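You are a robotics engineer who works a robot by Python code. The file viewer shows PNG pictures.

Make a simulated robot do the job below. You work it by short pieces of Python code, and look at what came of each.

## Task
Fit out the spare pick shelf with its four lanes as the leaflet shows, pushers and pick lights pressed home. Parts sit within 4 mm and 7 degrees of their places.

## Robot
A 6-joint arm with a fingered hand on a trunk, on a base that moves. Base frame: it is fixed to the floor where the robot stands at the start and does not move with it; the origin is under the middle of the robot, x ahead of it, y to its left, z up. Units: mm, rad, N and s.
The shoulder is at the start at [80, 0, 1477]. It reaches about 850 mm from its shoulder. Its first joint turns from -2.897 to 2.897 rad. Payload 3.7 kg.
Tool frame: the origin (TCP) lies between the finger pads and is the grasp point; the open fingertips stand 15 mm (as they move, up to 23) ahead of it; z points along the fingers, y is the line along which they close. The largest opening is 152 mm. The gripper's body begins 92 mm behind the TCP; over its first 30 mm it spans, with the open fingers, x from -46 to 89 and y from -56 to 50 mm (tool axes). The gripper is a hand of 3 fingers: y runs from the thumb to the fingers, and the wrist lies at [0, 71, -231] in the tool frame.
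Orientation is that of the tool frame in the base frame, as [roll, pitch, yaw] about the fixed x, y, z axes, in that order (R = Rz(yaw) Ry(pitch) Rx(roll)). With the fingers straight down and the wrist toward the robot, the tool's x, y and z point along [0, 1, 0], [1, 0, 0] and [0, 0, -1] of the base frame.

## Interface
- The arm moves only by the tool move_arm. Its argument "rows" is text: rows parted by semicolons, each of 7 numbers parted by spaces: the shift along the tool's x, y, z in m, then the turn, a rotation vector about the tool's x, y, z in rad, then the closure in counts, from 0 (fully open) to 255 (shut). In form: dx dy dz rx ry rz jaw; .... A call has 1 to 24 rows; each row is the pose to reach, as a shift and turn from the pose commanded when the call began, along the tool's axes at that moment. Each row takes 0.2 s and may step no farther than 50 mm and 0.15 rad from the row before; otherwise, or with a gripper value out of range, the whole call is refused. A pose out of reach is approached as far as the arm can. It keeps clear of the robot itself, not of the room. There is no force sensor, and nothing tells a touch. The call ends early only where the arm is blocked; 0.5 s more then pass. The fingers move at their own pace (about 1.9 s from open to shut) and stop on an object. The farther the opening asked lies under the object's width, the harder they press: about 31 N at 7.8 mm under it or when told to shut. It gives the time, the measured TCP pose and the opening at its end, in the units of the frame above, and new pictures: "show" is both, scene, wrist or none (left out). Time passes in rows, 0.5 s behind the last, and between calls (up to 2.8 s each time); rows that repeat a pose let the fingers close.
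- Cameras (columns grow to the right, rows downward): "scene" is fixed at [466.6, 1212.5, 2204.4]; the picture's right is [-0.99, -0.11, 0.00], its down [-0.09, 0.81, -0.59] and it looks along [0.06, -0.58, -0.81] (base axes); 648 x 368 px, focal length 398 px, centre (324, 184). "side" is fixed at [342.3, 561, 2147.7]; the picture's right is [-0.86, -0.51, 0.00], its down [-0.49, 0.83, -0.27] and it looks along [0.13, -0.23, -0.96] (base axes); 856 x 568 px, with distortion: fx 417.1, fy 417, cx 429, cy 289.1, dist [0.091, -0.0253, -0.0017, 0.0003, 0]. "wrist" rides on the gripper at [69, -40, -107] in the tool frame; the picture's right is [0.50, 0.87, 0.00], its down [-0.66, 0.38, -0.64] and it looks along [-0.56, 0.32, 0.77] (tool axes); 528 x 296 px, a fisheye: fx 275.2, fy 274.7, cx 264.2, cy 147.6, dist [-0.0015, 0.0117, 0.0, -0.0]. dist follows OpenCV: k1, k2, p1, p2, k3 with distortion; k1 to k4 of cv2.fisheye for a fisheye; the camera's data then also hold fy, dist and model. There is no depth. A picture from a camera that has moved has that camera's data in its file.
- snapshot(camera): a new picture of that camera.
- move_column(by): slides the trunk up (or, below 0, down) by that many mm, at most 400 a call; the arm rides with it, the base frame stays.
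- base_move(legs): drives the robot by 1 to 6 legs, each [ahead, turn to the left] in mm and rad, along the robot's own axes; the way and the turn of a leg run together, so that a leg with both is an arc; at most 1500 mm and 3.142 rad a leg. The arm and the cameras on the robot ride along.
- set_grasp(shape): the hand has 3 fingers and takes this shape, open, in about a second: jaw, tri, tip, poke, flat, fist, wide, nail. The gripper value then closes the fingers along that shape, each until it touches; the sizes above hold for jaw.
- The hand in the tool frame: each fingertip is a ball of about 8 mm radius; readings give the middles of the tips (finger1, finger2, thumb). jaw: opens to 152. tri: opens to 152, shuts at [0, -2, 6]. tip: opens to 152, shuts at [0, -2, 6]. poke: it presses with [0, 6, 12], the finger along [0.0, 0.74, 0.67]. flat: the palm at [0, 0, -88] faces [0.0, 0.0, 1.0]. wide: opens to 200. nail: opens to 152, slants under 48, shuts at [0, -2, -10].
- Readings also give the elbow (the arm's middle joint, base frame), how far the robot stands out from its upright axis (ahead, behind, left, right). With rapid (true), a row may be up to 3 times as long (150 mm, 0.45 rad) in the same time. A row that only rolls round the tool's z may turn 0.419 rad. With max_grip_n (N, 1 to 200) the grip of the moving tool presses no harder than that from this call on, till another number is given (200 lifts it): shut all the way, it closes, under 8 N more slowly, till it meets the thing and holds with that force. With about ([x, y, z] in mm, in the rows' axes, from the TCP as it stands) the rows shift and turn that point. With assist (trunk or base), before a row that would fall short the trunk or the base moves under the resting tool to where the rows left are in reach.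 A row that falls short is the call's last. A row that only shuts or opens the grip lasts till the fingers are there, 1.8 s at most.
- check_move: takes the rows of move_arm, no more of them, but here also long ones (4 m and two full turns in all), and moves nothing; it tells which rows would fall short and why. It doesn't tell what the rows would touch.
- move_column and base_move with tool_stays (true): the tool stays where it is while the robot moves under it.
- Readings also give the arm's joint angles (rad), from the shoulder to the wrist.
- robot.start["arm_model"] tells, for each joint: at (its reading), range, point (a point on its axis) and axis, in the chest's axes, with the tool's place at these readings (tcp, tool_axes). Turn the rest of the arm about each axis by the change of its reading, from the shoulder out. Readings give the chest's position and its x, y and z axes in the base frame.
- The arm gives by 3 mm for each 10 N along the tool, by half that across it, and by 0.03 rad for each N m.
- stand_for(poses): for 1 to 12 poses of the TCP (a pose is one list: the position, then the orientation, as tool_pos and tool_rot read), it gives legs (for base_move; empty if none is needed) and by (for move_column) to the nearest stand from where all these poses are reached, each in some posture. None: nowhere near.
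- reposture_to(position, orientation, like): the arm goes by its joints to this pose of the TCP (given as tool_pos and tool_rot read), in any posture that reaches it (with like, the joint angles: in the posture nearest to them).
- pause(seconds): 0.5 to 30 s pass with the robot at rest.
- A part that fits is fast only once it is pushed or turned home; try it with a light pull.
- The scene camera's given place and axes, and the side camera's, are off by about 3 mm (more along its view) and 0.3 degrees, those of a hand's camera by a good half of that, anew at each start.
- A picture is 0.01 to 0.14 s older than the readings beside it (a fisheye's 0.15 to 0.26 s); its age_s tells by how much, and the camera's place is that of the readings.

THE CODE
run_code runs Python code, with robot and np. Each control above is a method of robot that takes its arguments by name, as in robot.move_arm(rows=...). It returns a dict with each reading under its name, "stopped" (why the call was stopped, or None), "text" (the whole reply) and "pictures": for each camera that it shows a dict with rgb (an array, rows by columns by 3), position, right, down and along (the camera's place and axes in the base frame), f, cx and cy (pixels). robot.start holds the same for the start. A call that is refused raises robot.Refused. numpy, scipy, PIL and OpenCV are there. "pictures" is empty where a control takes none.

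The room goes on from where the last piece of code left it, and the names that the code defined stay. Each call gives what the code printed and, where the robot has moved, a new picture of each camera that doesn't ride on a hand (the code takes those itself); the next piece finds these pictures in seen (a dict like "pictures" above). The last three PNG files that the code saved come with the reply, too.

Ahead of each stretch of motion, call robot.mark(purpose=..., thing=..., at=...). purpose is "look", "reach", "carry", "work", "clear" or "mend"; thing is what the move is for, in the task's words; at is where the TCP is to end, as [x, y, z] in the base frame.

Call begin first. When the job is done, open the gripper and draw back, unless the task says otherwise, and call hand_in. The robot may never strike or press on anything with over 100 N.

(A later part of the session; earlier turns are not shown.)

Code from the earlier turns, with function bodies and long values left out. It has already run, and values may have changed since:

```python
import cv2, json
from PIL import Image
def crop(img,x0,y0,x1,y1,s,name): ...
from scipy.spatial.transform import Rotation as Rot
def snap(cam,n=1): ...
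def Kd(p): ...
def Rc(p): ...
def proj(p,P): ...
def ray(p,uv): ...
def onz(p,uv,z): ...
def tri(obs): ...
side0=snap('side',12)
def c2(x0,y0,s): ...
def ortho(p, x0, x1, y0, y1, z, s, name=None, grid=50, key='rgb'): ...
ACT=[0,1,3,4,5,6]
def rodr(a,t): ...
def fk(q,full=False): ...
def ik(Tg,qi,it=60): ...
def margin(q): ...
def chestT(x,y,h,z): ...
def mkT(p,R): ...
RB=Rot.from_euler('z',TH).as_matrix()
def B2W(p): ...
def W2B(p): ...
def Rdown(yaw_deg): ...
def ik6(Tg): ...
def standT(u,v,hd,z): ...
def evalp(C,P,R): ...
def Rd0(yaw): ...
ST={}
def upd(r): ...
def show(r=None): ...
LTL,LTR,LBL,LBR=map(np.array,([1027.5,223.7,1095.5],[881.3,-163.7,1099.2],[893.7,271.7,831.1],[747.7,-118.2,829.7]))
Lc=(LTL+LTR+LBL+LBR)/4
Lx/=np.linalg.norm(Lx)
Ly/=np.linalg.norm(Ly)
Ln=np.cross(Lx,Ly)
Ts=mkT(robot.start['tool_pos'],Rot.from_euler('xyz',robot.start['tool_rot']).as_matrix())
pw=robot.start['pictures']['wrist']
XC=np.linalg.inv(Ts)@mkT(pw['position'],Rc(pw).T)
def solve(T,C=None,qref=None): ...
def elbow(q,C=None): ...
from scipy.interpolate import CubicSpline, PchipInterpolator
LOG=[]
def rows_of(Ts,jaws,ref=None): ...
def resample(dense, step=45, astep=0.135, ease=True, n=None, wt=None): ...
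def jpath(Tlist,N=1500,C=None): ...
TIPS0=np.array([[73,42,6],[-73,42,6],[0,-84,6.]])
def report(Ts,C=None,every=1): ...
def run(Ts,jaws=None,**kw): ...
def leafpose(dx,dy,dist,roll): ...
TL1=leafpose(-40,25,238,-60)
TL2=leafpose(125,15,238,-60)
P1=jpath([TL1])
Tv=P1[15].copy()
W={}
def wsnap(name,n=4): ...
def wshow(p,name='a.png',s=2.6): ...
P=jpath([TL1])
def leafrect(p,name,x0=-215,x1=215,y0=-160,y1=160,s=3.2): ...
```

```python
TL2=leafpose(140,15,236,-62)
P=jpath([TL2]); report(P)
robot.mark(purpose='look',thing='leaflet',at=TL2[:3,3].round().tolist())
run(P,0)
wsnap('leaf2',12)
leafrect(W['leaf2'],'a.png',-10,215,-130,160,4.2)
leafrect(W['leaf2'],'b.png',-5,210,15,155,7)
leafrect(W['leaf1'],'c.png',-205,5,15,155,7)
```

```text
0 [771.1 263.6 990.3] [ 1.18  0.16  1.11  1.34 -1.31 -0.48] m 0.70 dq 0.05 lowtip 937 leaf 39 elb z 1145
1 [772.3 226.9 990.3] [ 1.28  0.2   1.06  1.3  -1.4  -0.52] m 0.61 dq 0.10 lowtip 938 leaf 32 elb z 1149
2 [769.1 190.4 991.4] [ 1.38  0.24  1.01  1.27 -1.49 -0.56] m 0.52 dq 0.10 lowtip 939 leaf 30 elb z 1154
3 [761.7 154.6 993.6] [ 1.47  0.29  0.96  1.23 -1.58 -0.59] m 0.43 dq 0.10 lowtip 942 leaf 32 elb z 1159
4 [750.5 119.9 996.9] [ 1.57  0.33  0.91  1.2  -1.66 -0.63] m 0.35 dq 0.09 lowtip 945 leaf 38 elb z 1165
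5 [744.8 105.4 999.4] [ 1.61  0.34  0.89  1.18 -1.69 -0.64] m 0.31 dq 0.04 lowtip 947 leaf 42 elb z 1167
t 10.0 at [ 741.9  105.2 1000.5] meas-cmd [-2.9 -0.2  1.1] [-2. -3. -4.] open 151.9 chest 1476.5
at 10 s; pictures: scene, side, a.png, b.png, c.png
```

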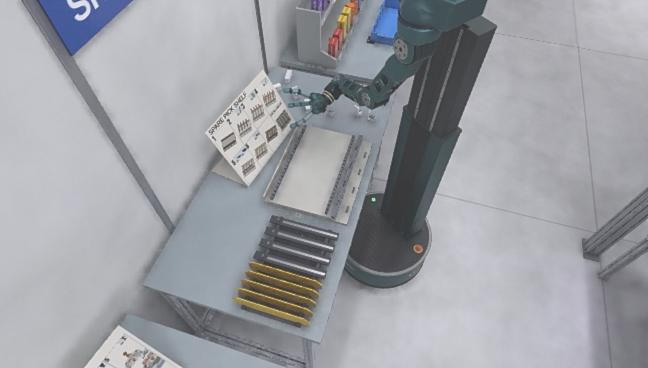

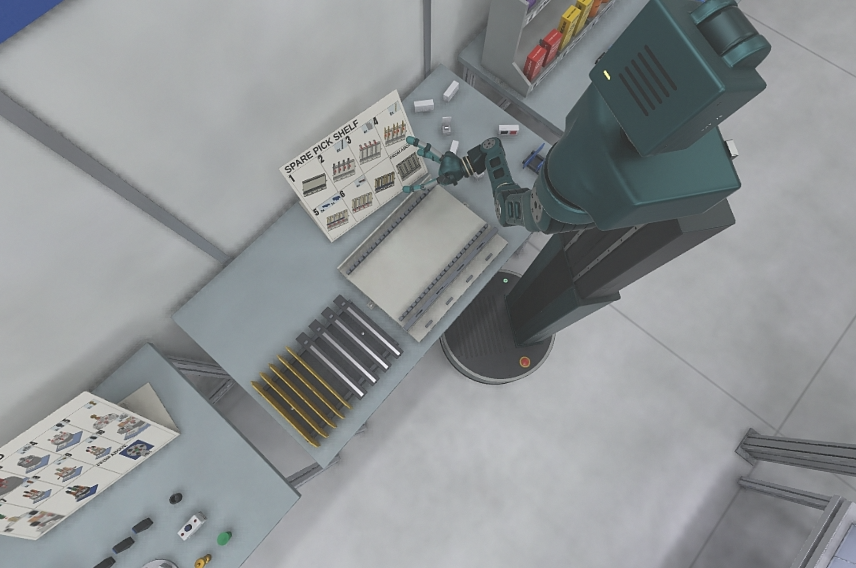

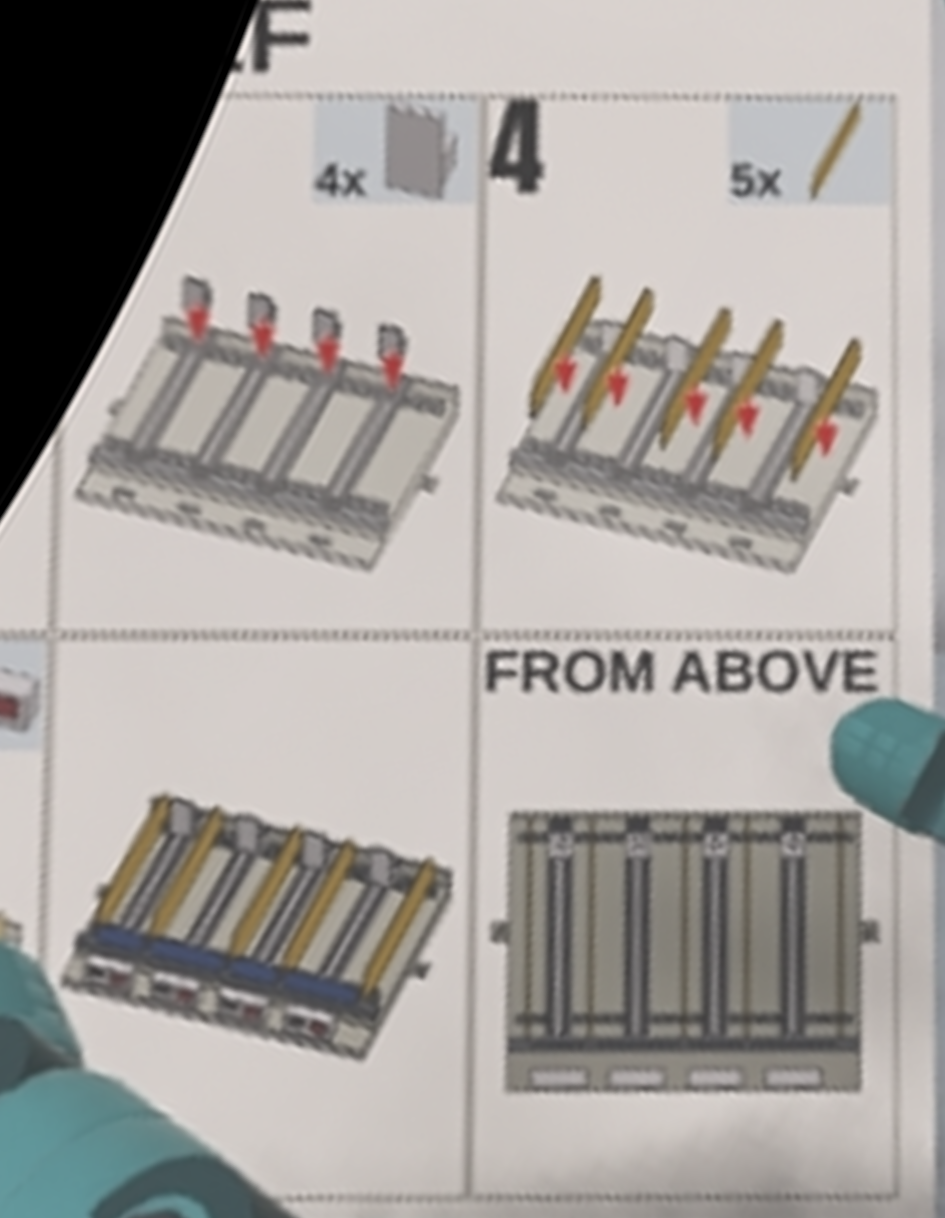

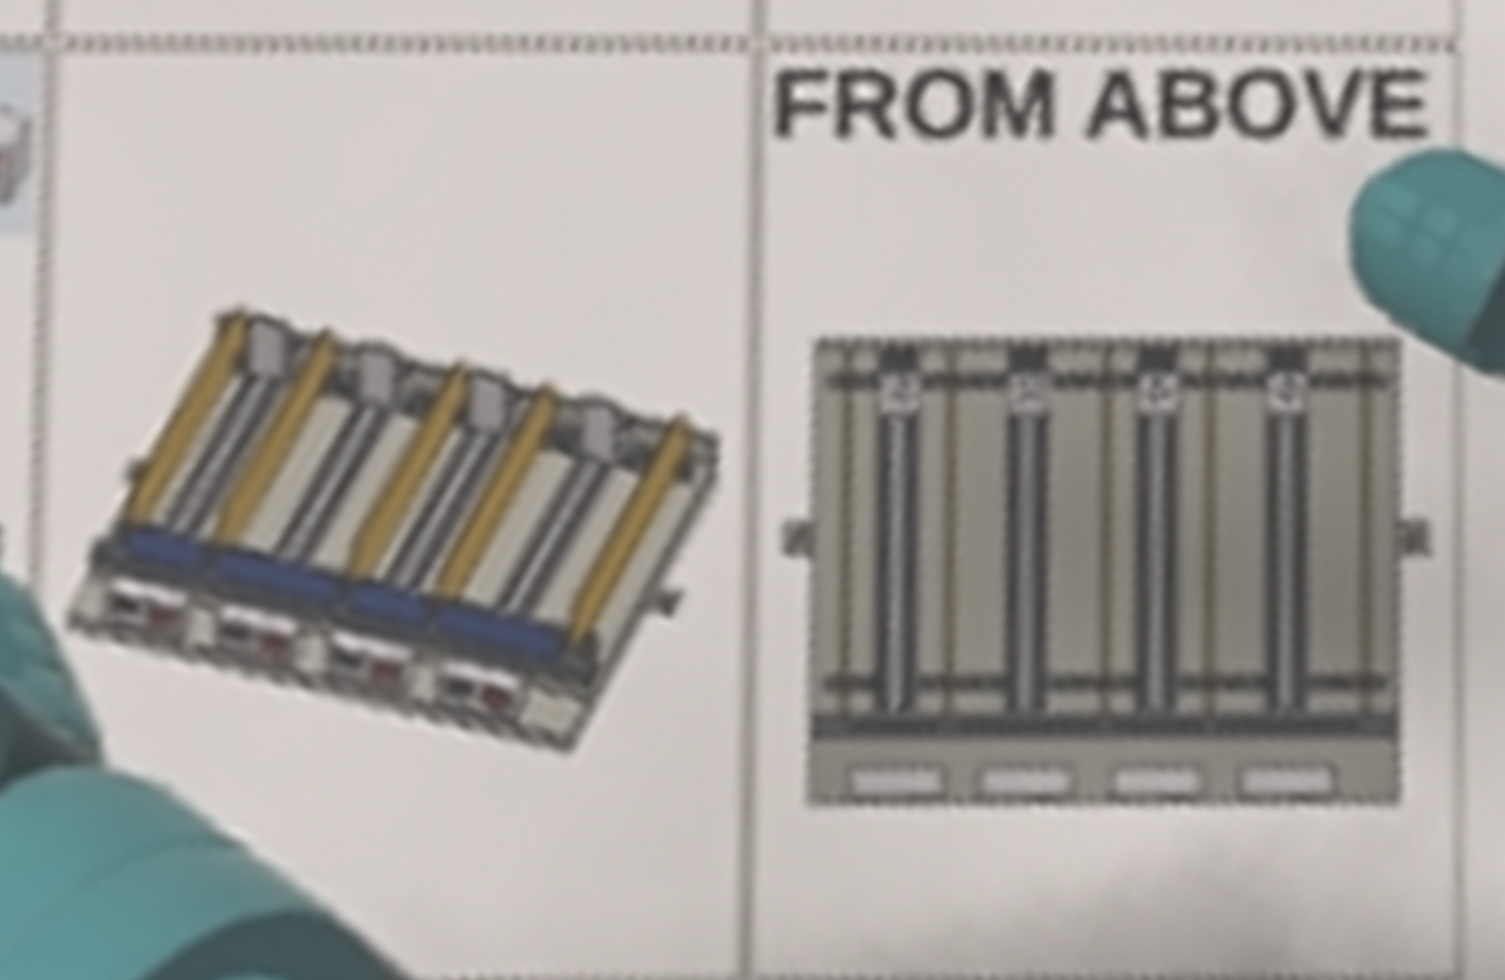

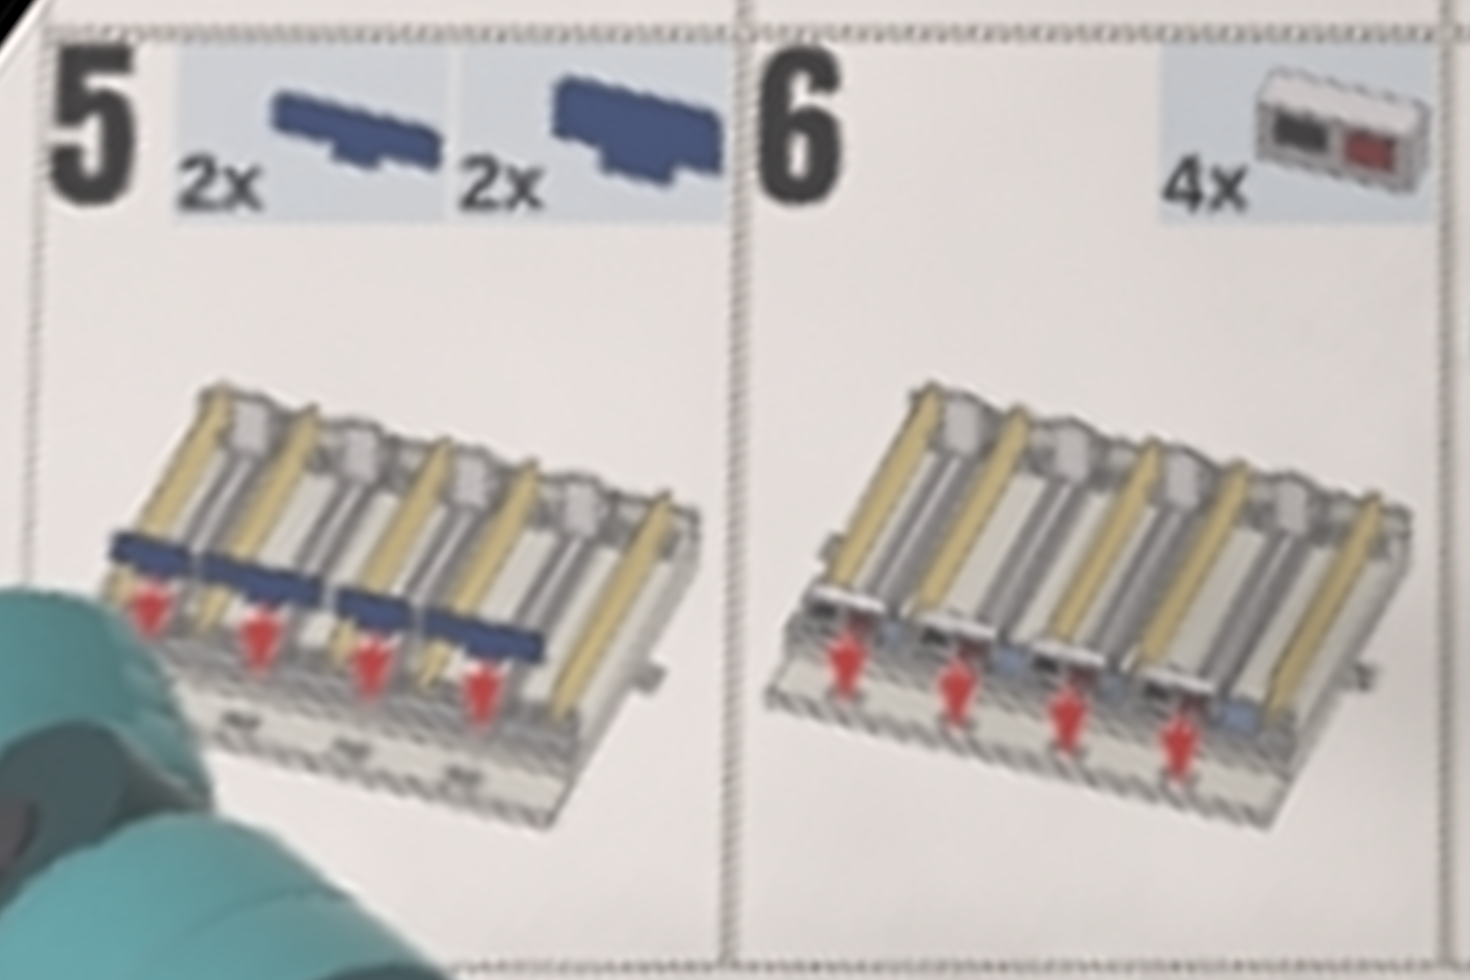

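```python
from scipy.spatial.transform import Slerp
def campose(posB,Rcam): return mkT(B2W(posB),Rcam)@np.linalg.inv(XC)
Rcam0=RB@np.c_[[1,0,0],[0,-1,0],[0,0,-1.]]
TS1=campose([560,185,1085],Rcam0@Rot.from_euler('z',10,degrees=True).as_matrix())
Rmid=Slerp([0,1],Rot.from_matrix([TS1[:3,:3],Rdown(-90)]))(0.45).as_matrix()
TS2=campose([610,420,1065],Rmid@XC[:3,:3])
TG=mkT(B2W([522,568,930]),Rdown(-90))
P=jpath([TS1,TS2,TG]); report(P)
print(W2B(TS1[:3,3]),W2B(TS2[:3,3]),W2B((TS2@XC)[:3,2]))
```

```text
0 [733.8 115.4 996.9] [ 1.61  0.34  0.91  1.16 -1.76 -0.6 ] m 0.25 dq 0.06 lowtip 942 leaf 51 elb z 1166
1 [714.2 131.5 992.9] [ 1.6   0.33  0.95  1.12 -1.87 -0.51] m 0.13 dq 0.11 lowtip 933 leaf 68 elb z 1165
2 [693.4 145.6 988. ] [ 1.6   0.32  0.99  1.08 -1.98 -0.43] m 0.03 dq 0.11 lowtip 925 leaf 86 elb z 1163
3 [672.1 157.4 982.8] [ 1.59  0.31  1.03  1.04 -2.08 -0.34] m -0.07 dq 0.10 lowtip 917 leaf 106 elb z 1162
4 [649.9 167.5 977.1] [ 1.57  0.29  1.07  1.   -2.17 -0.25] m -0.16 dq 0.09 lowtip 909 leaf 127 elb z 1160
5 [628.6 175.1 971.7] [ 1.56  0.28  1.12  0.96 -2.25 -0.15] m -0.24 dq 0.09 lowtip 902 leaf 148 elb z 1158
6 [607.7 181.  966.2] [ 1.54  0.27  1.16  0.93 -2.33 -0.05] m -0.32 dq 0.10 lowtip 897 leaf 170 elb z 1157
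7 [588.  185.3 960.8] [ 1.51  0.25  1.21  0.9  -2.39  0.06] m -0.38 dq 0.11 lowtip 894 leaf 191 elb z 1155
8 [570.7 188.7 955.4] [ 1.48  0.23  1.26  0.88 -2.43  0.19] m -0.43 dq 0.13 lowtip 892 leaf 197 elb z 1153
9 [558.3 192.6 949.6] [ 1.44  0.21  1.32  0.87 -2.45  0.33] m -0.44 dq 0.15 lowtip 891 leaf 199 elb z 1150
10 [558.6 208.  941.2] [ 1.36  0.17  1.4   0.88 -2.39  0.51] m -0.38 dq 0.18 lowtip 890 leaf 191 elb z 1147
11 [573.8 245.  933. ] [ 1.21  0.13  1.49  0.91 -2.23  0.71] m -0.22 dq 0.20 lowtip 889 leaf 176 elb z 1142
12 [587.  286.9 931.1] [ 1.07  0.09  1.56  0.95 -2.06  0.87] m -0.05 dq 0.17 lowtip 890 leaf 169 elb z 1140
13 [592.9 330.8 933. ] [ 0.93  0.06  1.61  0.98 -1.89  1.02] m 0.11 dq 0.17 lowtip 892 leaf 169 elb z 1138
14 [588.6 374.2 935.4] [ 0.79  0.04  1.64  1.   -1.74  1.18] m 0.26 dq 0.16 lowtip 896 leaf 178 elb z 1137
15 [572.3 414.4 933.9] [ 0.65  0.04  1.65  1.   -1.62  1.38] m 0.39 dq 0.20 lowtip 900 leaf 193 elb z 1137
16 [556.2 448.5 930.4] [ 0.51  0.05  1.64  0.94 -1.5   1.6 ] m 0.50 dq 0.21 lowtip 904 leaf 207 elb z 1138
17 [544.4 479.7 927.2] [ 0.37  0.09  1.61  0.85 -1.4   1.82] m 0.61 dq 0.22 lowtip 909 leaf 219 elb z 1140
18 [535.5 512.4 926. ] [ 0.22  0.15  1.57  0.71 -1.3   2.05] m 0.70 dq 0.23 lowtip 915 leaf 232 elb z 1144
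19 [526.8 549.6 928. ] [ 0.08  0.22  1.5   0.54 -1.22  2.29] m 0.72 dq 0.24 lowtip 920 leaf 249 elb z 1152
20 [522. 568. 930.] [ 0.02  0.26  1.46  0.46 -1.19  2.4 ] m 0.61 dq 0.11 lowtip 924 leaf 259 elb z 1156
[558.98649823 192.21913345 950.01408619] [580.65838414 397.07185132 935.04727946] [-0.2285211  -0.22066488 -0.94820099]
at 10 s; pictures: none, as the robot has not moved
```

```python
for roll in range(-90,121,15):
    T=campose([545,200,1085],Rcam0@Rot.from_euler('z',roll,degrees=True).as_matrix()); q=solve(T)
    print(roll,W2B(T[:3,3]).round(),None if q is None else (q[ACT].round(2),round(margin(q),2)))
```

```text
-90 [538. 198. 950.] (array([ 0.76,  0.5 ,  0.86, -0.69, -2.36, -1.39]), np.float64(-0.35))
-75 [538. 200. 950.] (array([ 0.87,  0.52,  0.81, -0.51, -2.43, -1.19]), np.float64(-0.42))
-60 [538. 202. 950.] (array([ 0.97,  0.52,  0.83, -0.3 , -2.5 , -0.97]), np.float64(-0.49))
-45 [539. 203. 950.] (array([ 1.07,  0.47,  0.9 , -0.06, -2.56, -0.71]), np.float64(-0.55))
-30 [540. 205. 950.] (array([ 1.18,  0.41,  1.02,  0.22, -2.59, -0.41]), np.float64(-0.58))
-15 [541. 206. 950.] (array([ 1.28,  0.32,  1.16,  0.52, -2.58, -0.09]), np.float64(-0.57))
0 [543. 207. 950.] (array([ 1.37,  0.22,  1.3 ,  0.77, -2.52,  0.2 ]), np.float64(-0.51))
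15 [545. 207. 950.] (array([ 1.46,  0.11,  1.45,  0.95, -2.41,  0.43]), np.float64(-0.41))
30 [547. 207. 950.] (array([ 1.53, -0.01,  1.6 ,  1.07, -2.27,  0.59]), np.float64(-0.26))
45 [548. 206. 950.] (array([ 1.59, -0.14,  1.73,  1.13, -2.09,  0.71]), np.float64(-0.08))
60 [550. 205. 950.] (array([ 1.62, -0.27,  1.85,  1.16, -1.87,  0.8 ]), np.float64(0.14))
75 [551. 204. 950.] (array([ 1.58, -0.41,  1.94,  1.18, -1.57,  0.88]), np.float64(0.43))
90 [552. 202. 950.] (array([ 1.42, -0.53,  2.  ,  1.19, -1.16,  0.99]), np.float64(0.56))
105 [552. 200. 950.] (array([ 1.03, -0.6 ,  2.03,  1.04, -0.55,  1.31]), np.float64(0.54))
120 [552. 198. 950.] (array([ 0.54, -0.57,  2.02, -0.68, -0.35, -3.05]), np.float64(-0.05))
at 10 s; pictures: none, as the robot has not moved
```

```python
TS1=campose([560,190,1085],Rcam0@Rot.from_euler('z',68,degrees=True).as_matrix())
Rmid=Slerp([0,1],Rot.from_matrix([TS1[:3,:3],Rdown(-90)]))(0.35).as_matrix()
TS2=campose([610,400,1065],Rmid@XC[:3,:3])
P=jpath([TS1]); report(P,every=2)
ok=all(margin(solve(T))>0.03 for T in P)
assert ok
robot.mark(purpose='reach',thing='track 1',at=B2W([522,568,860]).round().tolist())
run(P,0); wshow(wsnap('S1',6),'a.png')
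P=jpath([TS2]); report(P,every=2)
assert all(margin(solve(T))>0.03 for T in P)
run(P,0); wshow(wsnap('S2',6),'b.png')
```

```text
0 [738.  108.3 990.7] [ 1.61  0.31  0.95  1.18 -1.7  -0.55] m 0.31 dq 0.08 lowtip 935 leaf 47 elb z 1162
2 [708.8 121.8 965.9] [ 1.6   0.16  1.16  1.18 -1.7  -0.22] m 0.31 dq 0.17 lowtip 902 leaf 77 elb z 1146
4 [671.1 139.5 949.5] [ 1.6   0.02  1.38  1.18 -1.71  0.12] m 0.30 dq 0.17 lowtip 881 leaf 121 elb z 1136
6 [626.5 161.7 943. ] [ 1.6  -0.12  1.6   1.18 -1.71  0.45] m 0.30 dq 0.17 lowtip 876 leaf 150 elb z 1134
8 [577.2 188.1 947.5] [ 1.6  -0.26  1.81  1.18 -1.72  0.78] m 0.29 dq 0.17 lowtip 887 leaf 187 elb z 1138
9 [565.6 194.7 950. ] [ 1.6  -0.3   1.86  1.18 -1.72  0.86] m 0.29 dq 0.07 lowtip 891 leaf 197 elb z 1140
t 12.4 at [563.9 194.6 950.6] meas-cmd [-1.7 -0.   0.6] [-7.  2. -5.] open 151.9 chest 1476.5
0 [571.3 209.8 941.1] [ 1.48 -0.28  1.86  1.13 -1.64  0.95] m 0.37 dq 0.12 lowtip 886 leaf 187 elb z 1139
2 [589.7 287.9 923.6] [ 0.98 -0.24  1.87  0.94 -1.31  1.33] m 0.70 dq 0.24 lowtip 881 leaf 169 elb z 1137
4 [589.  371.5 929.6] [ 0.61 -0.21  1.87  0.8  -1.06  1.62] m 0.70 dq 0.18 lowtip 888 leaf 185 elb z 1136
5 [586.  389.8 932.4] [ 0.53 -0.2   1.87  0.77 -1.01  1.67] m 0.70 dq 0.07 lowtip 890 leaf 191 elb z 1135
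t 14.1 at [585.4 390.3 933.5] meas-cmd [-0.6  0.5  1.1] [-2. -1. -1.] open 151.9 chest 1476.5
at 14 s; pictures: scene, side, a.png, b.png
```

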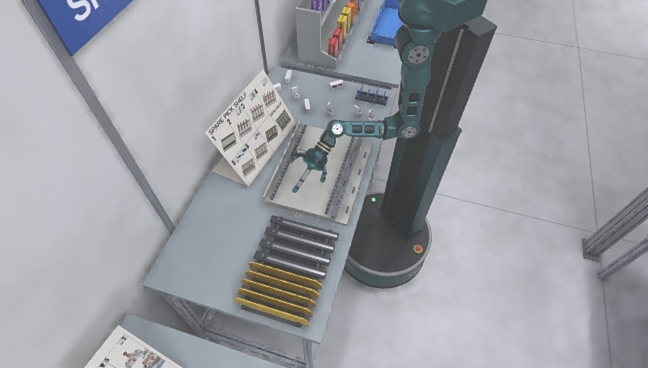

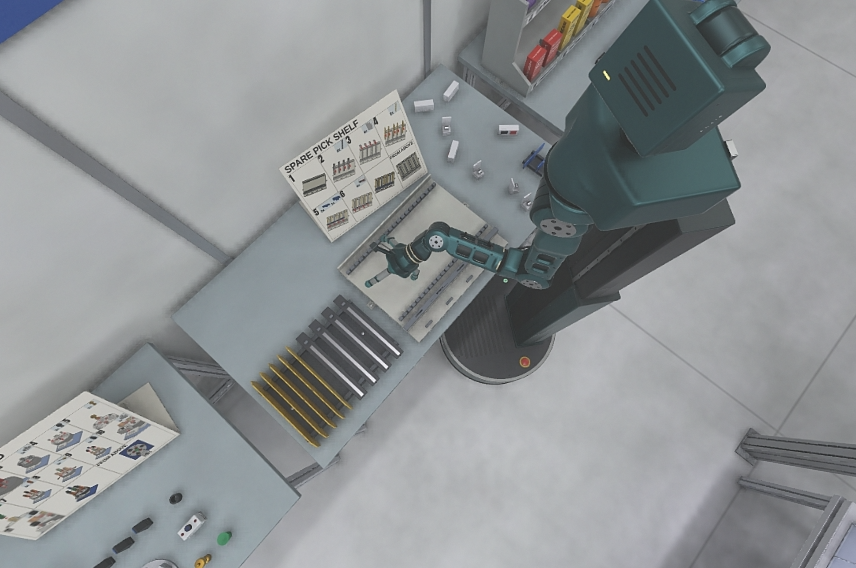

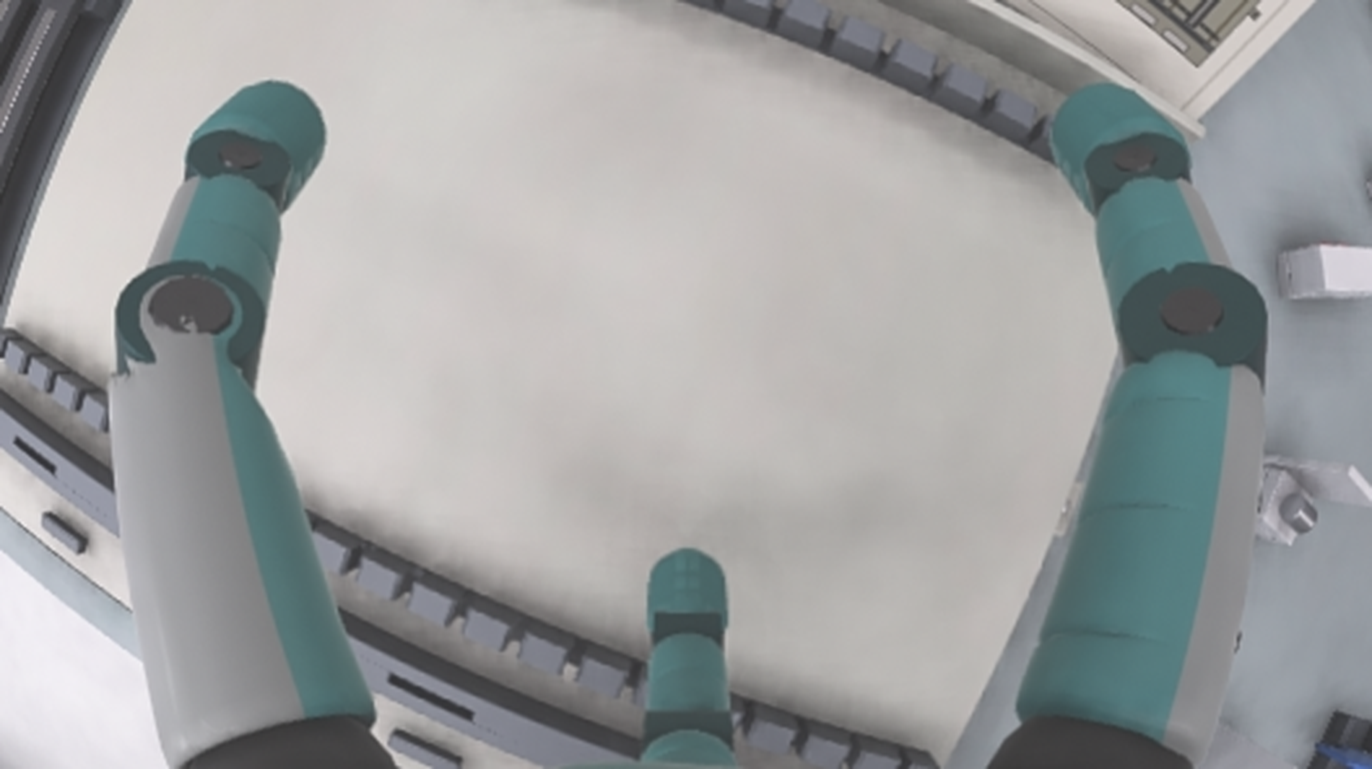

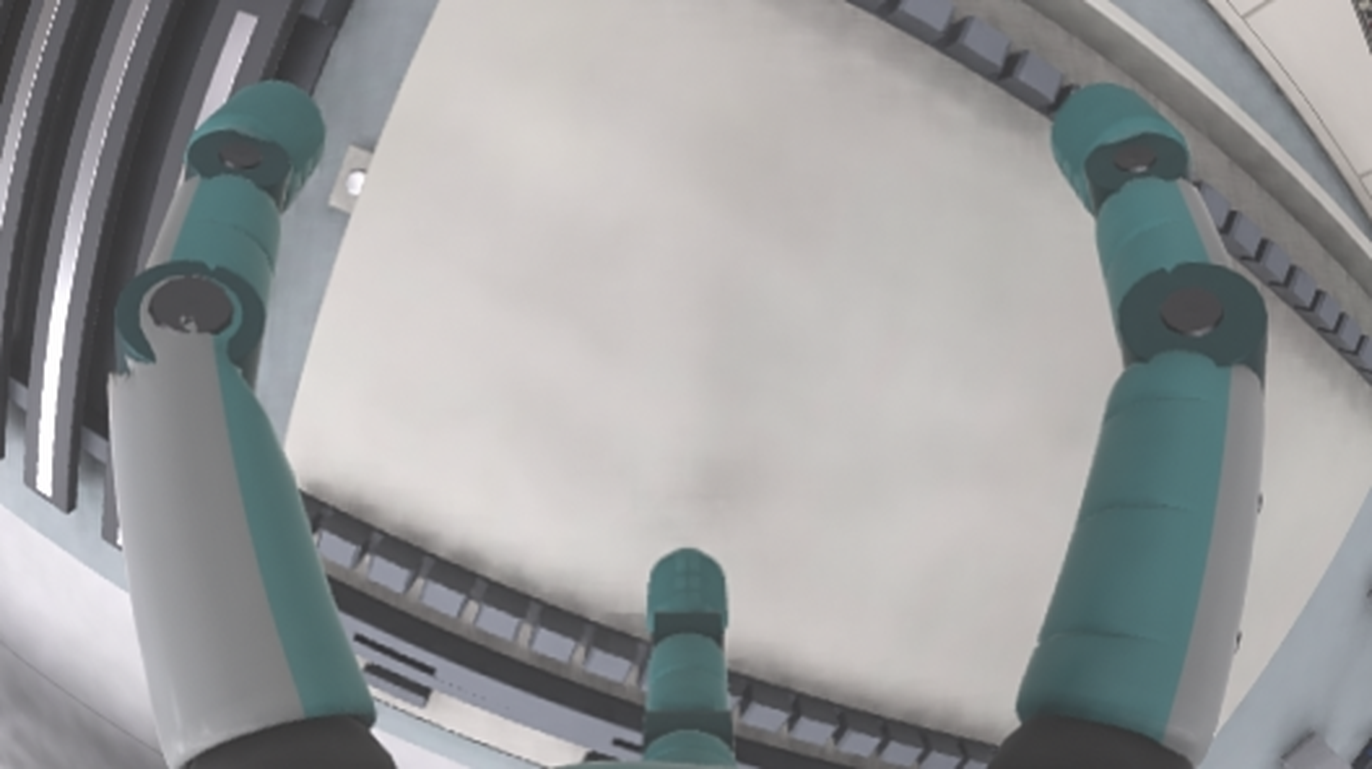

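```python
def bright(img,g=0.7): return (255*(img/255.)**g).astype(np.uint8)
crop(W['S1']['rgb'],110,185,370,296,6,'a.png')
crop(W['S1']['rgb'],250,0,480,80,7,'b.png')
crop(W['S2']['rgb'],100,175,300,296,7,'c.png')
for k,p in W.items():
    X=np.linalg.inv(p['T'])@mkT(p['position'],Rc(p).T); print(k,X[:3,3].round(2),(Rot.from_matrix(XC[:3,:3].T@X[:3,:3]).as_rotvec()*1000).round(1))
```

```text
via [  69.38  -40.81 -104.92] [3.4 2.8 1.4]
leaf1 [  70.22  -41.62 -106.36] [ 1.8  4.  -1.6]
leaf2 [  70.39  -40.58 -106.71] [-1.  -0.  -0.2]
S1 [  69.74  -42.09 -105.94] [ 1.8 -0.1 -2. ]
S2 [  69.74  -41.24 -106.66] [ 2.2  0.5 -0.9]
at 14 s; pictures: a.png, b.png, c.png
```

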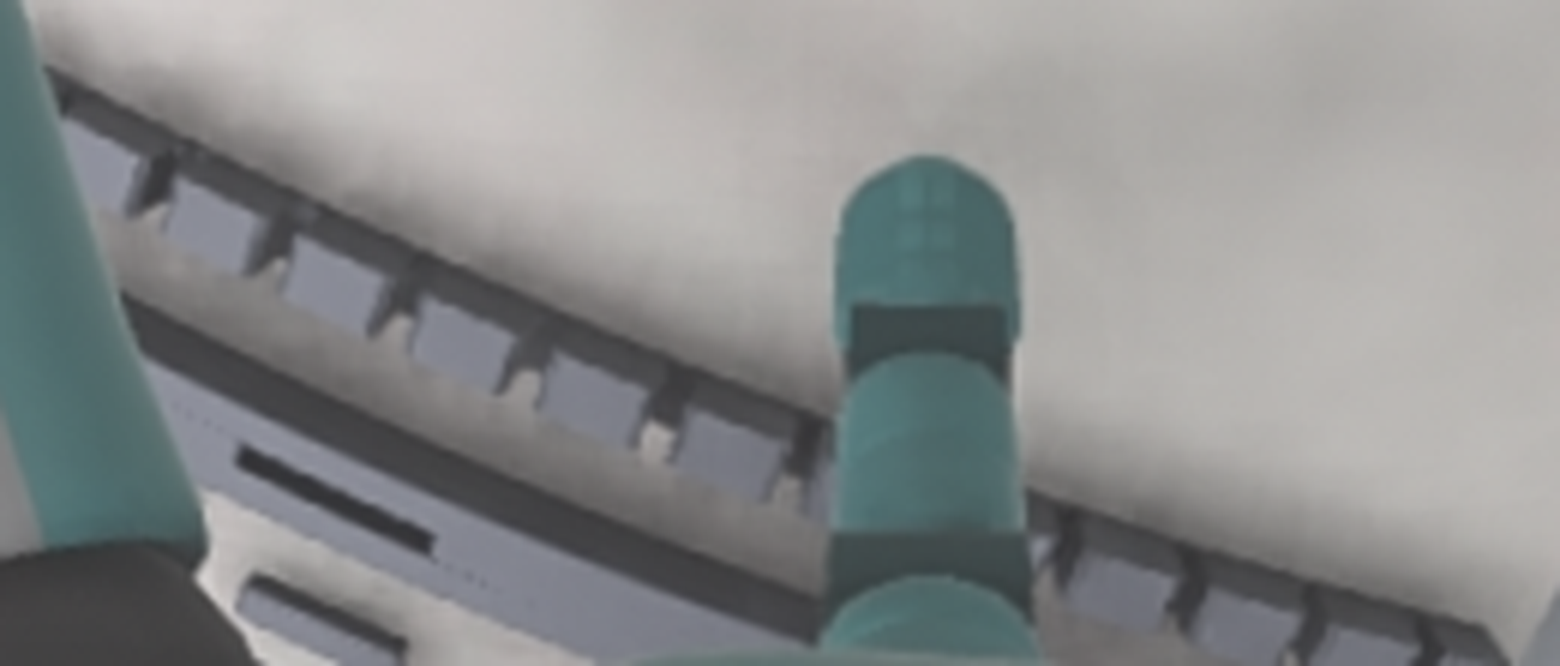

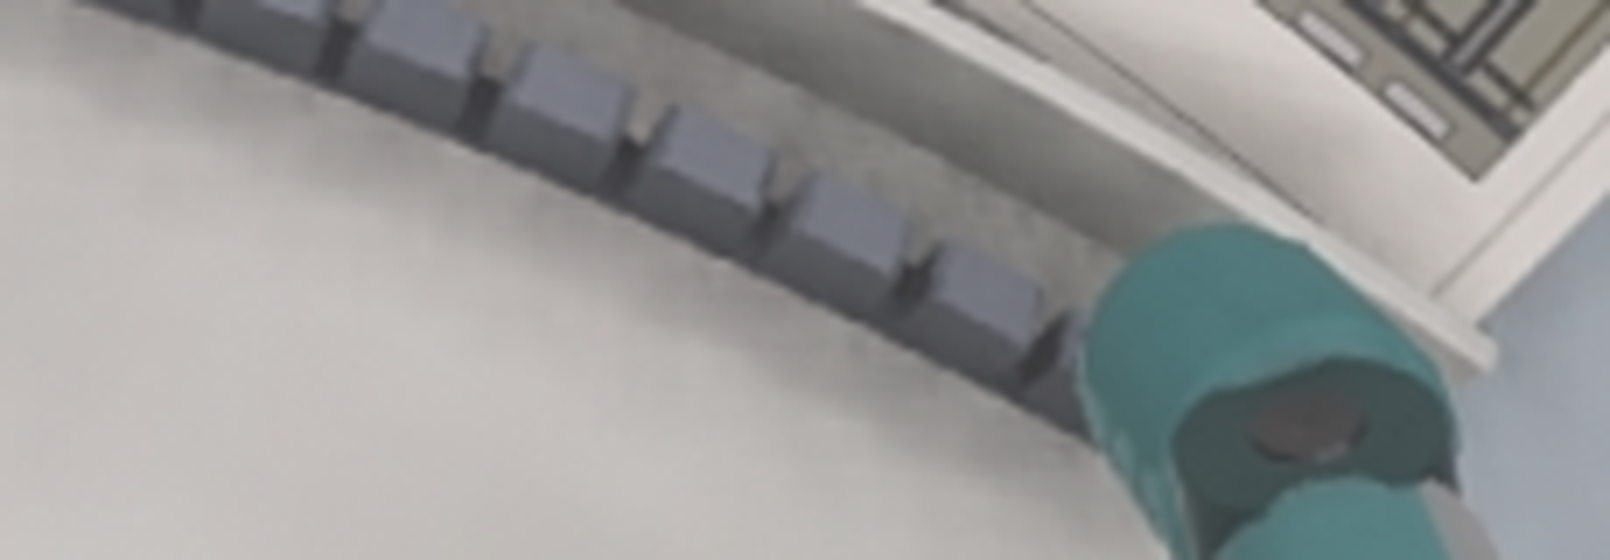

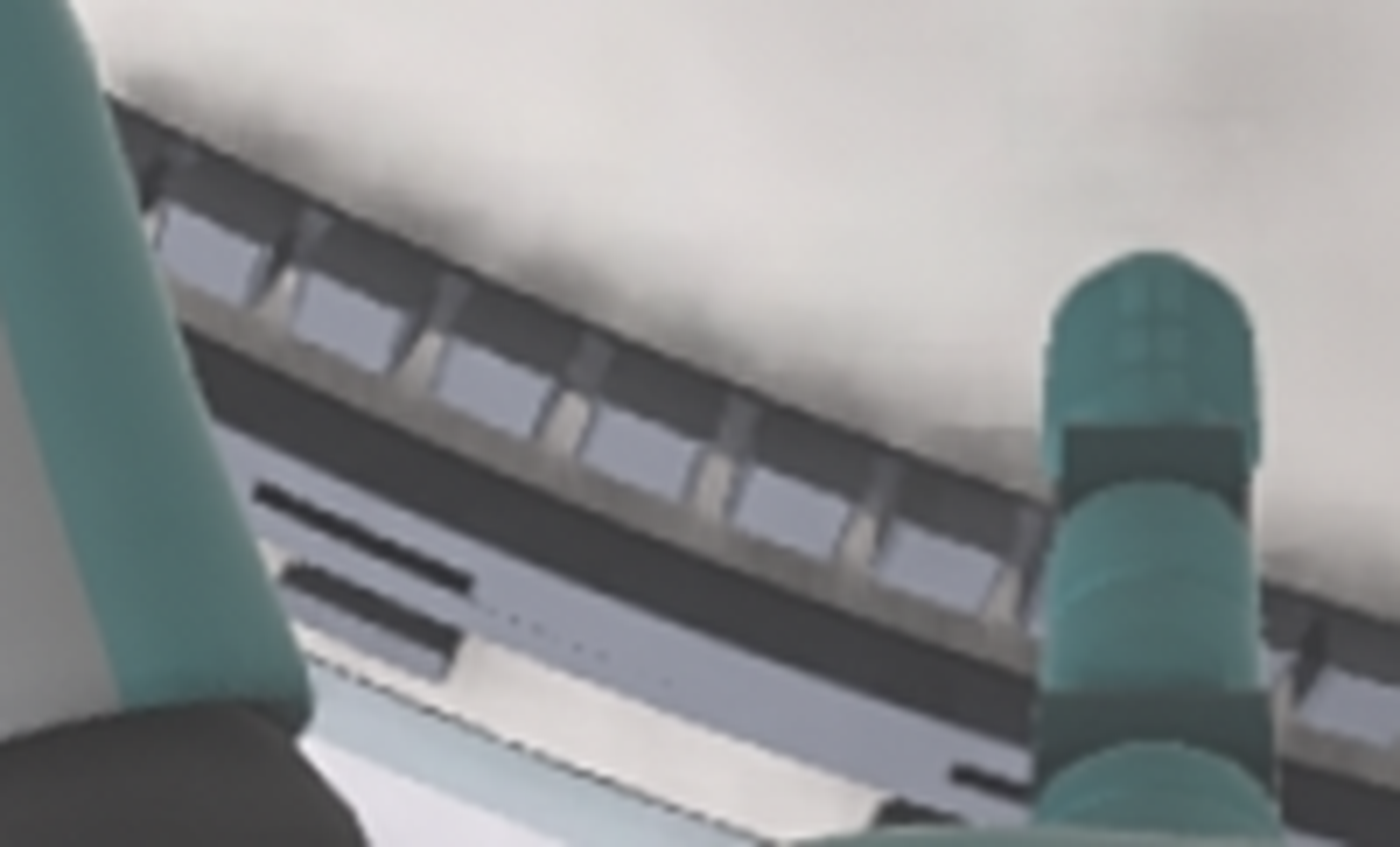

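```python
def orthoB(p,u0,u1,v0,v1,z,s,name=None,grid=20,g=1.0):
    us=u1-(np.arange(int((u1-u0)*s))+.5)/s; vs=v1-(np.arange(int((v1-v0)*s))+.5)/s
    V,U=np.meshgrid(vs,us); uv=proj(p,B2W(np.c_[U.ravel(),V.ravel(),np.full(U.size,z)])).astype(np.float32)
    im=cv2.remap(bright(p['rgb'],g),uv[:,0].reshape(U.shape),uv[:,1].reshape(U.shape),cv2.INTER_CUBIC)
    if grid:
        for x in np.arange(np.ceil(u0/grid)*grid,u1,grid):
            r=int((u1-x)*s); cv2.line(im,(0,r),(12,r),(255,0,0),1); cv2.putText(im,str(int(x)),(14,r+4),0,.4,(255,0,0),1)
        for y in np.arange(np.ceil(v0/grid)*grid,v1,grid):
            c=int((v1-y)*s); cv2.line(im,(c,0),(c,12),(255,0,0),1); cv2.putText(im,str(int(y)),(c-12,24),0,.4,(255,0,0),1)
    if name: Image.fromarray(im).save(name)
    return im
def stack(ims,name,axis=0): Image.fromarray(np.concatenate(ims,axis)).save(name)
stack([orthoB(p,370,490,30,520,855,3) for p in (W['S1'],W['S2'],side0)],'a.png')
stack([orthoB(p,650,750,30,520,855,3) for p in (W['S1'],W['S2'],W['leaf1'],side0)],'b.png')
stack([orthoB(p,370,720,520,800,860,2.4) for p in (W['via'],side0)],'c.png',1)
```

```text
at 14 s; pictures: a.png, b.png, c.png
```

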